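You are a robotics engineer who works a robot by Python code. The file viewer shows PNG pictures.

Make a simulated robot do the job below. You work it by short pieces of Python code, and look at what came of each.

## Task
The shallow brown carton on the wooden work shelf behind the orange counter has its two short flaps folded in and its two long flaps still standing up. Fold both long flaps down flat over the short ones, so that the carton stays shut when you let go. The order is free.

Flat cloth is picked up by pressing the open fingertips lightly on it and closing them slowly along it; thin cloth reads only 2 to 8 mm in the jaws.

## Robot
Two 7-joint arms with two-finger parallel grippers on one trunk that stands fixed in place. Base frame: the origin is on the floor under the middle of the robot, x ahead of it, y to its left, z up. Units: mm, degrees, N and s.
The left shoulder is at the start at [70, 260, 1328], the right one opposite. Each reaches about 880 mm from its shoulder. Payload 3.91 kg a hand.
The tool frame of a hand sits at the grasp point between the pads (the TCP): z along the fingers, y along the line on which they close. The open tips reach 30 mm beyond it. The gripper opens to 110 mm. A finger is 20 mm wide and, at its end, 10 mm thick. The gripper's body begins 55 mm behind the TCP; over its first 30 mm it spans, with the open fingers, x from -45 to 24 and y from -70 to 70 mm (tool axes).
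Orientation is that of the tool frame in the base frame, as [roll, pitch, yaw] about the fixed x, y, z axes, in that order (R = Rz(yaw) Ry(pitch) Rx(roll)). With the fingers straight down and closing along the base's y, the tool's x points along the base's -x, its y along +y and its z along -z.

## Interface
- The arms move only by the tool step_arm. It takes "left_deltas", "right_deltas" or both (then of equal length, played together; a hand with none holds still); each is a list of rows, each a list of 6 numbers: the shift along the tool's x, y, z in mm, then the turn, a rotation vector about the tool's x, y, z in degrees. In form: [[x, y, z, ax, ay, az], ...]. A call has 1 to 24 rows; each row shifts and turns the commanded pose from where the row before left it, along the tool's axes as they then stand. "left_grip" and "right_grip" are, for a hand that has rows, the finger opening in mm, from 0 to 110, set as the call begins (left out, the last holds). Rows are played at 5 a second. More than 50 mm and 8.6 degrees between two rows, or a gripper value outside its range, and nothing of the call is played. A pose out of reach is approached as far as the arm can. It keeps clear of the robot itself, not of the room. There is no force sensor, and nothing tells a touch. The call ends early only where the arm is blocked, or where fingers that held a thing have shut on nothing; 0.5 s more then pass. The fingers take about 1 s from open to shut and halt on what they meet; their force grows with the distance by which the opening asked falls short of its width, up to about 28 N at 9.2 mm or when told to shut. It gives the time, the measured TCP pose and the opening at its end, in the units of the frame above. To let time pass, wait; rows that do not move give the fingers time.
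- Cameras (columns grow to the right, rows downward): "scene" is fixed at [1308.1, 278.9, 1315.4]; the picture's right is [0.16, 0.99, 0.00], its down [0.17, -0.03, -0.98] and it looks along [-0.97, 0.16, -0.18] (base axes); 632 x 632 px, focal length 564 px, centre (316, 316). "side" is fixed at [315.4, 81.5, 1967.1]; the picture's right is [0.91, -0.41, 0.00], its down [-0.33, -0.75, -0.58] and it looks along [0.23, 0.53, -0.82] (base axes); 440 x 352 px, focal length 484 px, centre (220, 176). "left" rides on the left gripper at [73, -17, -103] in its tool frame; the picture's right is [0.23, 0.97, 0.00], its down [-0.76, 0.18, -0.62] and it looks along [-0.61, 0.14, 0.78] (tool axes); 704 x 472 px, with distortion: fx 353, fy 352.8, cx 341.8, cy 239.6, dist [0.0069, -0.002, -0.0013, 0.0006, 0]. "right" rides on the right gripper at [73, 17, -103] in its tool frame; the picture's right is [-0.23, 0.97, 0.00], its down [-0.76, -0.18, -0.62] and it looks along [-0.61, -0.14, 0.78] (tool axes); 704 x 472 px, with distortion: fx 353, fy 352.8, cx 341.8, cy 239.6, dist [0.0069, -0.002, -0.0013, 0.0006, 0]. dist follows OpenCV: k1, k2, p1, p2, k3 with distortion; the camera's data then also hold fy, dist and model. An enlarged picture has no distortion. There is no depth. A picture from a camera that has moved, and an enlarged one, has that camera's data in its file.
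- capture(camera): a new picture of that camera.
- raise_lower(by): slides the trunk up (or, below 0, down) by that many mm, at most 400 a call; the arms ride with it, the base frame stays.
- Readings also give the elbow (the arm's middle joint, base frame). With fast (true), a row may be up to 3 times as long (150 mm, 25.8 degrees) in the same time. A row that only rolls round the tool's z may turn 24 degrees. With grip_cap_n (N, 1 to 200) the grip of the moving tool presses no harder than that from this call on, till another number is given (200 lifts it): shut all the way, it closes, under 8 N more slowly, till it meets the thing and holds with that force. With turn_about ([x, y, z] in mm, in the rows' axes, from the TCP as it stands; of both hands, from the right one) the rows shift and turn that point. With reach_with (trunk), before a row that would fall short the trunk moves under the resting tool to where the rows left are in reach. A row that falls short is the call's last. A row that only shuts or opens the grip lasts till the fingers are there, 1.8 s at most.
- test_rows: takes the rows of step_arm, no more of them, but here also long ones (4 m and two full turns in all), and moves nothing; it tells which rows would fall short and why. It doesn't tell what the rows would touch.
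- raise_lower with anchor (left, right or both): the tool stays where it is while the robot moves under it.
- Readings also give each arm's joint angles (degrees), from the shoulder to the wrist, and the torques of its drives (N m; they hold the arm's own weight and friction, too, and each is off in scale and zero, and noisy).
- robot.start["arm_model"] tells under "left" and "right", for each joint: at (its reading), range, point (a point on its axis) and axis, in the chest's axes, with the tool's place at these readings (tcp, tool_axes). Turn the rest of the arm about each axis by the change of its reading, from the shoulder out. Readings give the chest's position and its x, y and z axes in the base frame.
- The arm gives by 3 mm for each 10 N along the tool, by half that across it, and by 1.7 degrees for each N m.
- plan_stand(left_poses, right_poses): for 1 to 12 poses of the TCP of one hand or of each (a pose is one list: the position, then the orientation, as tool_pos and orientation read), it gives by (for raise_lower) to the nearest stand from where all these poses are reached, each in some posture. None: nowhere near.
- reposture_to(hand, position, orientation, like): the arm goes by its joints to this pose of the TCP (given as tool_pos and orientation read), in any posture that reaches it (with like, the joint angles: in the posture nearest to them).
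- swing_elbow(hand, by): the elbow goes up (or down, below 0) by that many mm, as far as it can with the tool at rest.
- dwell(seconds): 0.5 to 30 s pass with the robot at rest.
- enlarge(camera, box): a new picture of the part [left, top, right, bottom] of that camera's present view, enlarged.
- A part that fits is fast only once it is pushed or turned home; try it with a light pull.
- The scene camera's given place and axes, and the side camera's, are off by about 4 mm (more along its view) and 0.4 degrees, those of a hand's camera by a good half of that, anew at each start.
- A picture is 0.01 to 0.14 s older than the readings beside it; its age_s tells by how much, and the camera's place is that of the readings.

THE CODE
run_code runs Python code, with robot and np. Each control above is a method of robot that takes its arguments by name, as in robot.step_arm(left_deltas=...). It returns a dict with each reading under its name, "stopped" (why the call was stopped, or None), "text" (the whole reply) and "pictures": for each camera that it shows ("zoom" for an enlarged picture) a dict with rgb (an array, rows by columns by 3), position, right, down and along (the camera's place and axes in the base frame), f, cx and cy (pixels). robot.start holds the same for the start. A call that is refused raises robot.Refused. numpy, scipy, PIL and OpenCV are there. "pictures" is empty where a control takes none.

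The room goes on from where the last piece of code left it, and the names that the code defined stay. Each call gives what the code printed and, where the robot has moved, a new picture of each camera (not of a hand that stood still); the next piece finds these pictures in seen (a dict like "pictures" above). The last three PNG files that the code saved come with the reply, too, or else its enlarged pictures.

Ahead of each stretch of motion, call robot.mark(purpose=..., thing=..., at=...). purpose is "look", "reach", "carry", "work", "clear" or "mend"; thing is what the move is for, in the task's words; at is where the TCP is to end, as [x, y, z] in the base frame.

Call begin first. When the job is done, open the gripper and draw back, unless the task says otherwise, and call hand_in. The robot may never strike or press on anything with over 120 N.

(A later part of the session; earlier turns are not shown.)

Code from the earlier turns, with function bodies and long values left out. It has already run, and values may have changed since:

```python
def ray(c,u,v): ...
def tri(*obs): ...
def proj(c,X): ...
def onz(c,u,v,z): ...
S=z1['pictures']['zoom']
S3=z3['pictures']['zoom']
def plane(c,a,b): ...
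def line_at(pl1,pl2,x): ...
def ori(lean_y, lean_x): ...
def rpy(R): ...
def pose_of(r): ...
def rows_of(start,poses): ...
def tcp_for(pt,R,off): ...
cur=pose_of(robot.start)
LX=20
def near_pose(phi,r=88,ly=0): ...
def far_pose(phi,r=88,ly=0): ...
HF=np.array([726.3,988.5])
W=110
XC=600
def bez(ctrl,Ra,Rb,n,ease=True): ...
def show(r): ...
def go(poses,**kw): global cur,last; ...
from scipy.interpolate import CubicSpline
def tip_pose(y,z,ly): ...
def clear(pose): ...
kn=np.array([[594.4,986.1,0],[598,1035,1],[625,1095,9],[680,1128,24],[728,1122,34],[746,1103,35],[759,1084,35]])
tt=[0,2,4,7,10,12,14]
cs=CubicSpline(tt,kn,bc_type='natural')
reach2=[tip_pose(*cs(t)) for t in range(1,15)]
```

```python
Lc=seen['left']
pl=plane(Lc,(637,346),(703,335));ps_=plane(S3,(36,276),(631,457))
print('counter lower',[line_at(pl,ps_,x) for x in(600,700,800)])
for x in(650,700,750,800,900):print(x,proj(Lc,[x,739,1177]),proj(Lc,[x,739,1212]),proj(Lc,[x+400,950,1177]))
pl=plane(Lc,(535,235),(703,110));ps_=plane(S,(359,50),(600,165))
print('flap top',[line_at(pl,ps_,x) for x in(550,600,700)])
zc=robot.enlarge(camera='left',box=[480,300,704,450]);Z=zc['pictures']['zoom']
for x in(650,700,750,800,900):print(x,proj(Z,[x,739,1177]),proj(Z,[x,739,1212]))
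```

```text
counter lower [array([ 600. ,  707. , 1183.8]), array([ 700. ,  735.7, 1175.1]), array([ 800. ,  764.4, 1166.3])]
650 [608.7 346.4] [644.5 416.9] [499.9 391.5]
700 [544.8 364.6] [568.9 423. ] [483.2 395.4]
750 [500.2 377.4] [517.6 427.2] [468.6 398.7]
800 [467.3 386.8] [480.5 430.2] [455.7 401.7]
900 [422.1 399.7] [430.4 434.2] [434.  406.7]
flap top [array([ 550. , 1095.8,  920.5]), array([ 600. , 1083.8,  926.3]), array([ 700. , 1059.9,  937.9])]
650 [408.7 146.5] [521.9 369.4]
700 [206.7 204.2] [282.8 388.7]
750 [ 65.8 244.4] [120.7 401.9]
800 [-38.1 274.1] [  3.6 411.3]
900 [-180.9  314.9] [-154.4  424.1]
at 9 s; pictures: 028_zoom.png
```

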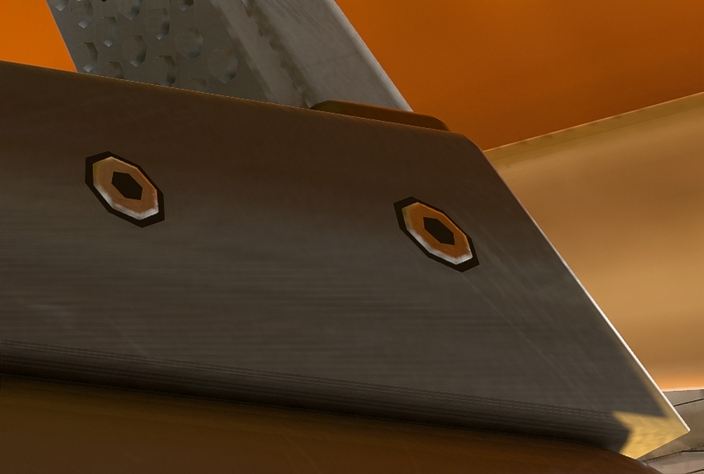

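```python
def ony(c,u,v,y):
    p,d=ray(c,u,v);return p+d*(y-p[1])/d[1]
a,b=ony(Lc,535,235,738),ony(Lc,703,110,738);print('flap top',a,b)
def far_pose2(phi,ly,r=88):
    a=np.radians(phi);l=np.radians(ly)
    u=np.array([-np.cos(a),np.sin(a)]);n=np.array([np.sin(a),np.cos(a)])
    H=HF+[0,3.5]
    if phi>90-ly: t=H+105*u+2*n+(105-r)*np.array([np.sin(l),-np.cos(l)])
    else: t=H+r*u+2*n
    return tip_pose(t[0],t[1],ly)
sched=[(97,34,84),(91,32,84),(84,28.5,84),(77,24.5,84),(70,20.5,84),(62,16.5,85),(54,13,85),(46,9.5,85),(38,6.5,85),(30,4,85),(22,1.5,85),(15,-0.5,85),(9,-2,85),(4,-3,85),(0,-3,85),(-2.5,-3,85),(-2.5,-3,85)]
fold2=[far_pose2(*s) for s in sched]
for s,q in zip(sched,fold2):print(s,q[0],clear(q))
print(robot.test_rows(left_deltas=rows_of(cur,reach2[6::2]+fold2))['text'])
if max(a[2],b[2])<1103:
    go(reach2[5:])
    za=robot.enlarge(camera='scene',box=[380,230,632,482])
```

```text
flap top [ 661.1  738.  1099.5] [ 555.6  738.  1099.8]
(97, 34, 84) [ 595.4  690.3 1072.9] (26.1, array([ 654.1, 1010.3]))
(91, 32, 84) [ 595.4  678.6 1075.6] (32.5, array([ 640.2, 1014.4]))
(84, 28.5, 84) [ 595.4  664.6 1078.5] (40.1, array([ 622.5, 1019.7]))
(77, 24.5, 84) [ 595.4  650.7 1080.4] (48.2, array([ 604.7, 1024.6]))
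(70, 20.5, 84) [ 595.4  637.5 1080.7] (56.8, array([ 587.7, 1028.4]))
(62, 16.5, 85) [ 595.4  626.8 1081.4] (62.9, array([ 573.5, 1032.6]))
(54, 13, 85) [ 595.4  617.6 1079. ] (68.7, array([ 561.3, 1033.6]))
(46, 9.5, 85) [ 595.4  609.5 1075.3] (73.3, array([ 550.6, 1033.4]))
(38, 6.5, 85) [ 595.4  602.5 1069.7] (78.6, array([ 541.5, 1031. ]))
(30, 4, 85) [ 595.4  596.7 1062.6] (84.8, array([ 534.1, 1026.5]))
(22, 1.5, 85) [ 595.4  592.5 1054.5] (88.6, array([ 528.3, 1021.2]))
(15, -0.5, 85) [ 595.4  590.  1046.7] (87.5, array([ 524.7, 1015.6]))
(9, -2, 85) [ 595.4  588.7 1039.4] (85.8, array([ 522.7, 1010.1]))
(4, -3, 85) [ 595.4  588.3 1033. ] (82.7, array([ 521.7, 1004.8]))
(0, -3, 85) [ 595.4  588.  1027.1] (82.7, array([521.4, 998.9]))
(-2.5, -3, 85) [ 595.4  588.  1023.4] (82.5, array([521.4, 995.2]))
(-2.5, -3, 85) [ 595.4  588.  1023.4] (82.5, array([521.4, 995.2]))
every row is in reach
stopped None
t 11.7
left_tool_pos [593.7, 697.0, 1076.9]
left_orientation [143.3, 16.2, 168.2]
left_gripper_width 110.1
left_joint angles [-62.0, 133.7, 14.0, 74.1, -37.8, -8.1, 113.7]
left_joint torques [17.8, 8.99, 2.65, -5.08, 0.56, -0.46, -0.01]
left_elbow [318.5, 529.5, 1426.4]
chest position [-0.2, 0.7, 1327.1]
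aim [ 595.4  696.6 1077.2]
at 12 s; pictures: scene, left, side, 031_zoom.png
```

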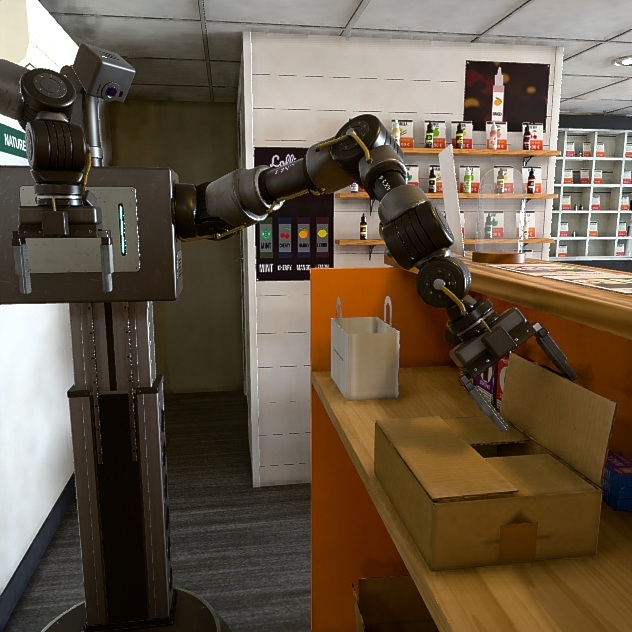

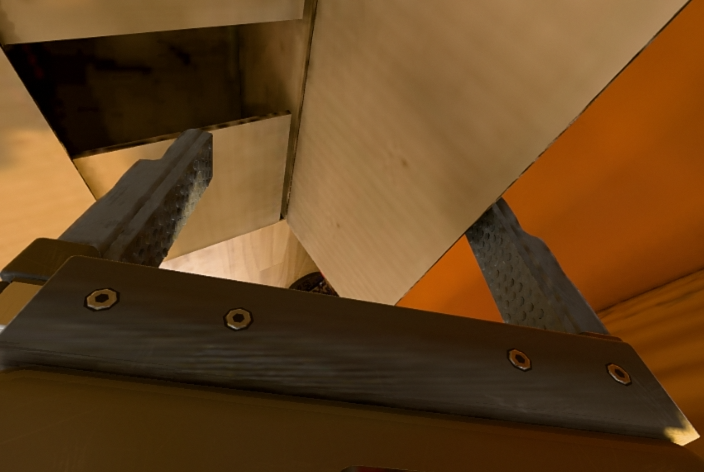

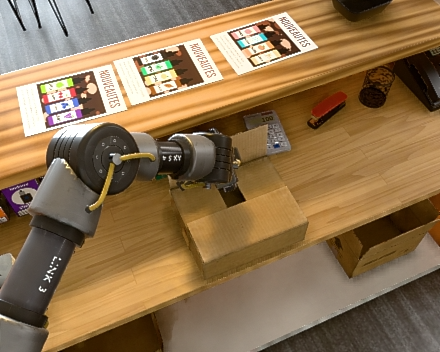

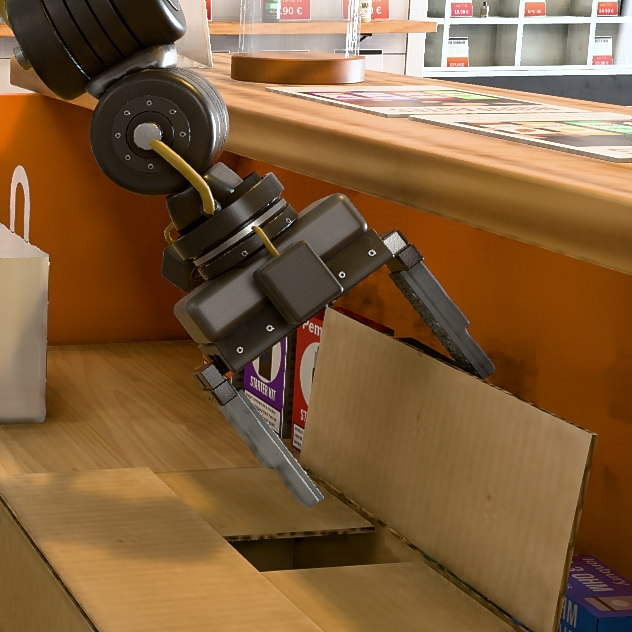

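```python
robot.mark(purpose='work',thing='far long flap of the carton',at=[float(a) for a in fold2[-1][0]])
go(fold2[:6])
za=robot.enlarge(camera='scene',box=[350,330,632,612])
```

```text
stopped None
t 13.3
left_tool_pos [594.8, 627.1, 1082.0]
left_orientation [162.7, 19.2, 174.4]
left_gripper_width 110.1
left_joint angles [-57.8, 130.4, 20.1, 78.4, -38.8, 4.7, 116.9]
left_joint torques [16.31, 10.92, 4.26, -4.96, 0.72, -0.15, -0.1]
left_elbow [298.7, 539.8, 1440.9]
chest position [-0.6, 0.2, 1327.1]
aim [ 595.4  626.8 1081.4]
at 13 s; pictures: scene, left, side, 034_zoom.png
```

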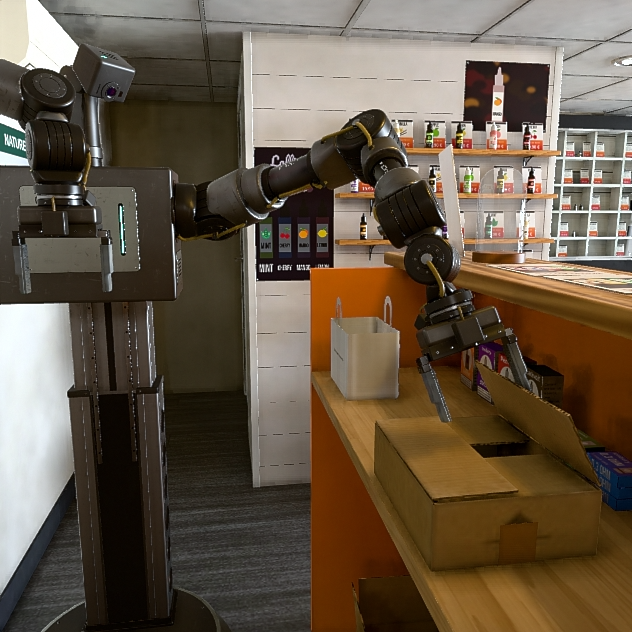

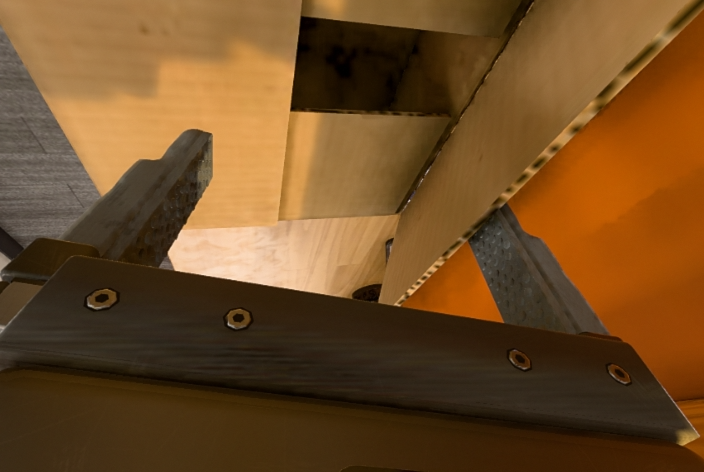

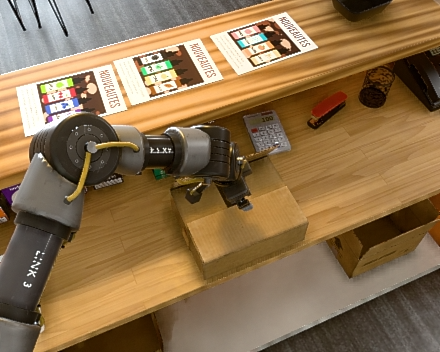

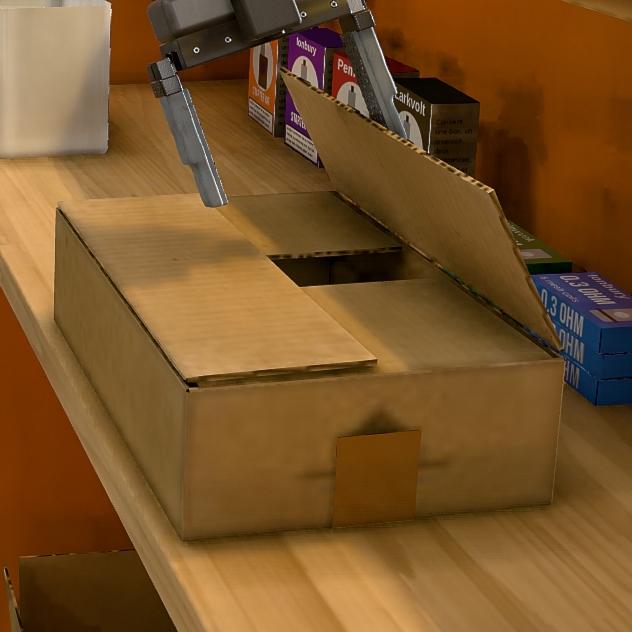

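```python
go(fold2[6:])
za=robot.enlarge(camera='scene',box=[350,330,632,612])
```

```text
stopped None
t 15.6
left_tool_pos [595.5, 587.6, 1028.0]
left_orientation [-177.0, 20.4, -178.9]
left_gripper_width 110.1
left_joint angles [-66.1, 127.0, 23.7, 73.8, -26.5, 18.9, 120.9]
left_joint torques [12.78, 7.52, 3.25, -2.1, 0.83, 0.37, 0.16]
left_elbow [295.9, 554.3, 1401.9]
chest position [-1.0, -0.1, 1327.7]
aim [ 595.4  588.  1023.4]
at 16 s; pictures: scene, left, side, 037_zoom.png
```

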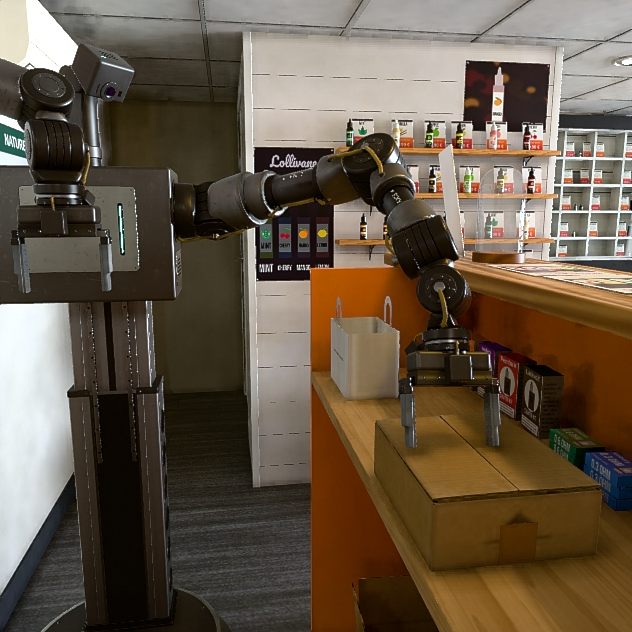

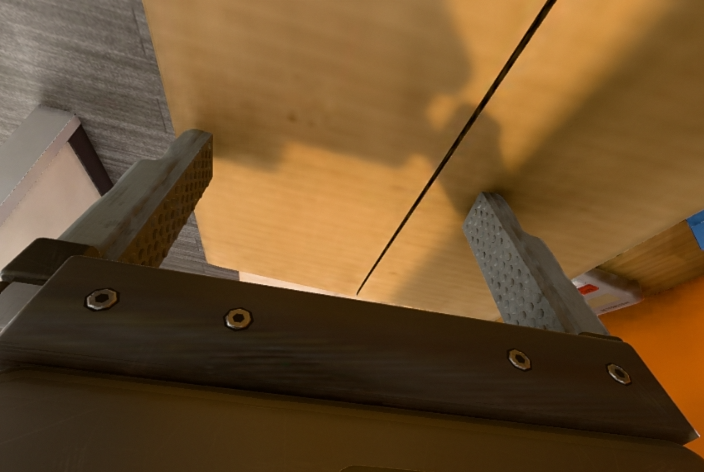

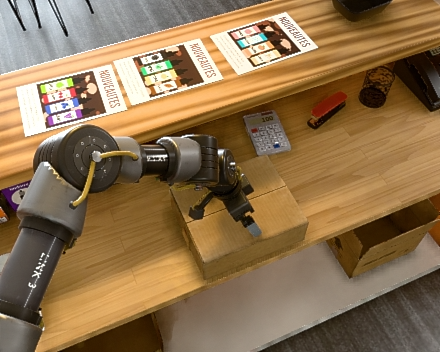

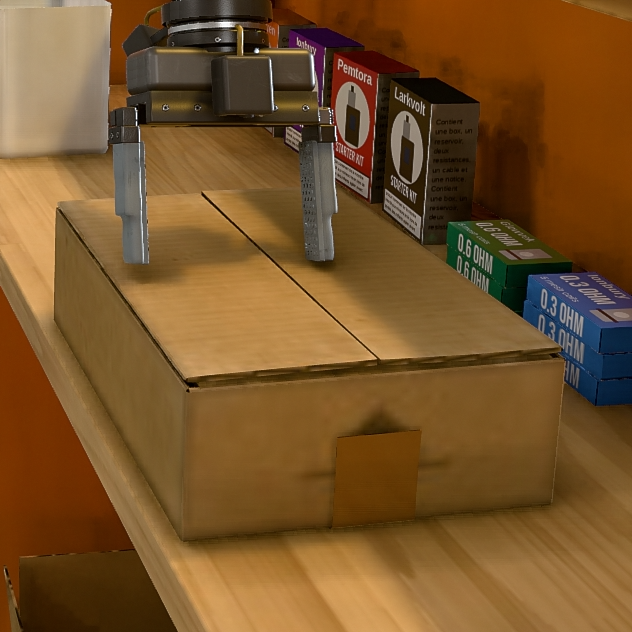

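```python
end=np.array([500.,475,1200])
path=bez([cur[0],cur[0]+[0,0,85],end],cur[1],ori(0,15),8)
print(robot.test_rows(left_deltas=rows_of(cur,path))['text'])
robot.mark(purpose='clear',thing='carton',at=[float(a) for a in end])
go(path)
za=robot.enlarge(camera='scene',box=[350,330,632,612])
robot.dwell(seconds=2)
zb=robot.enlarge(camera='scene',box=[350,330,632,612])
zc=robot.enlarge(camera='side',box=[150,110,330,290])
```

```text
every row is in reach
stopped None
t 17.8
left_tool_pos [501.5, 474.4, 1198.6]
left_orientation [-179.9, 15.2, -179.9]
left_gripper_width 110.1
left_joint angles [-29.3, 128.2, 21.3, 109.8, -53.7, 15.3, 136.7]
left_joint torques [12.16, 14.41, 5.56, -3.94, 0.78, 0.14, -0.1]
left_elbow [210.8, 551.1, 1525.1]
chest position [0.2, 0.2, 1328.2]
aim [ 500.  475. 1200.]
at 20 s; pictures: scene, left, side, 041_zoom.png, 043_zoom.png, 044_zoom.png
```

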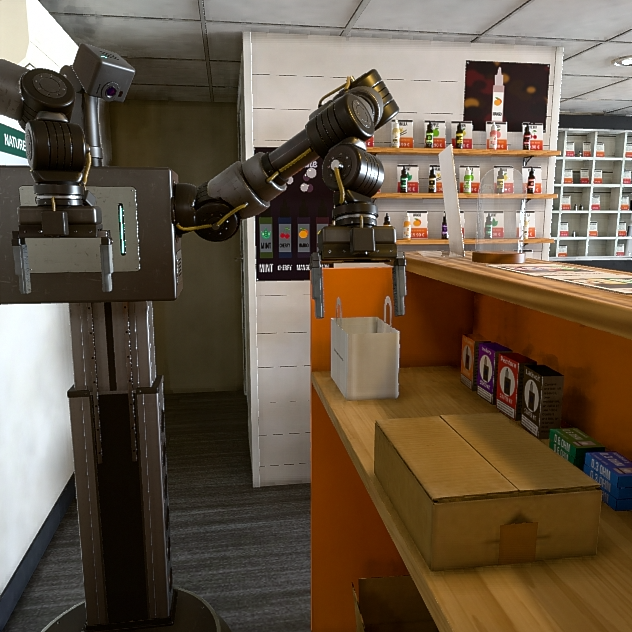

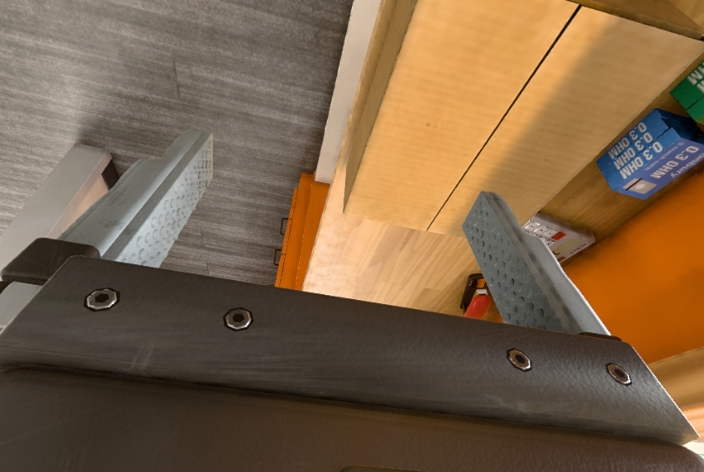

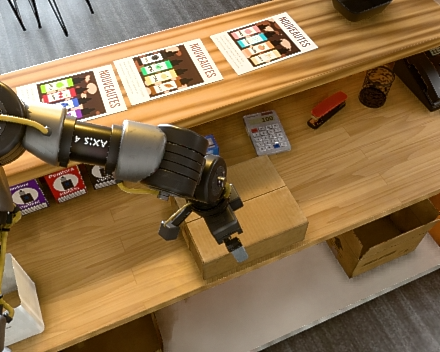

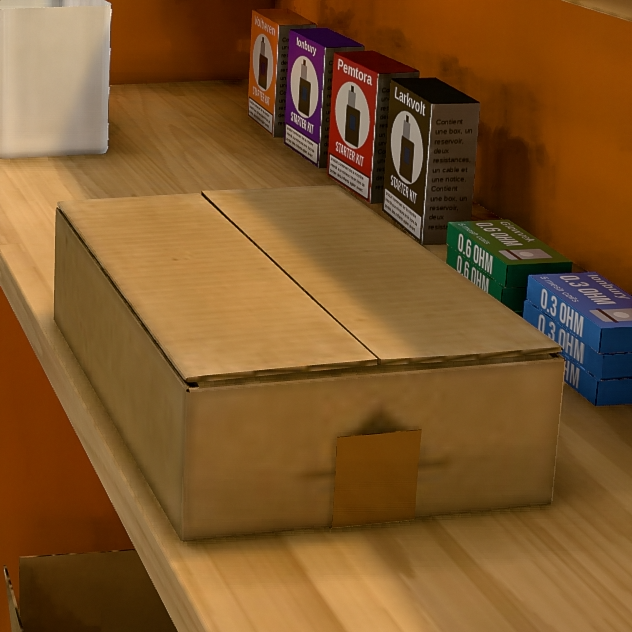

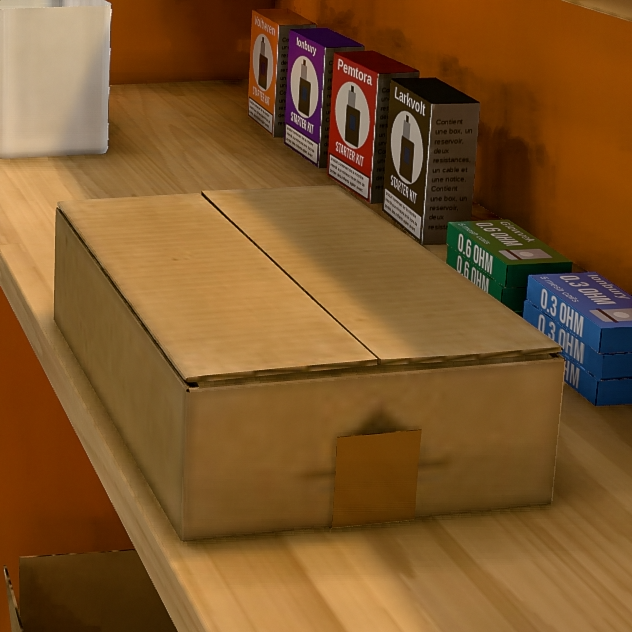

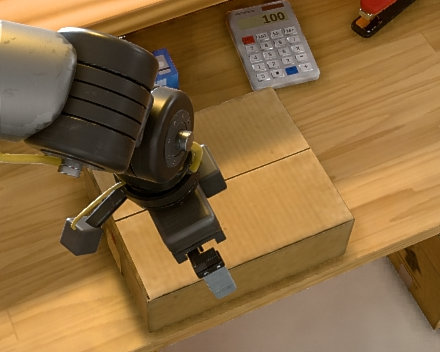

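Request:
hand_in()

```text
Handed in.
```

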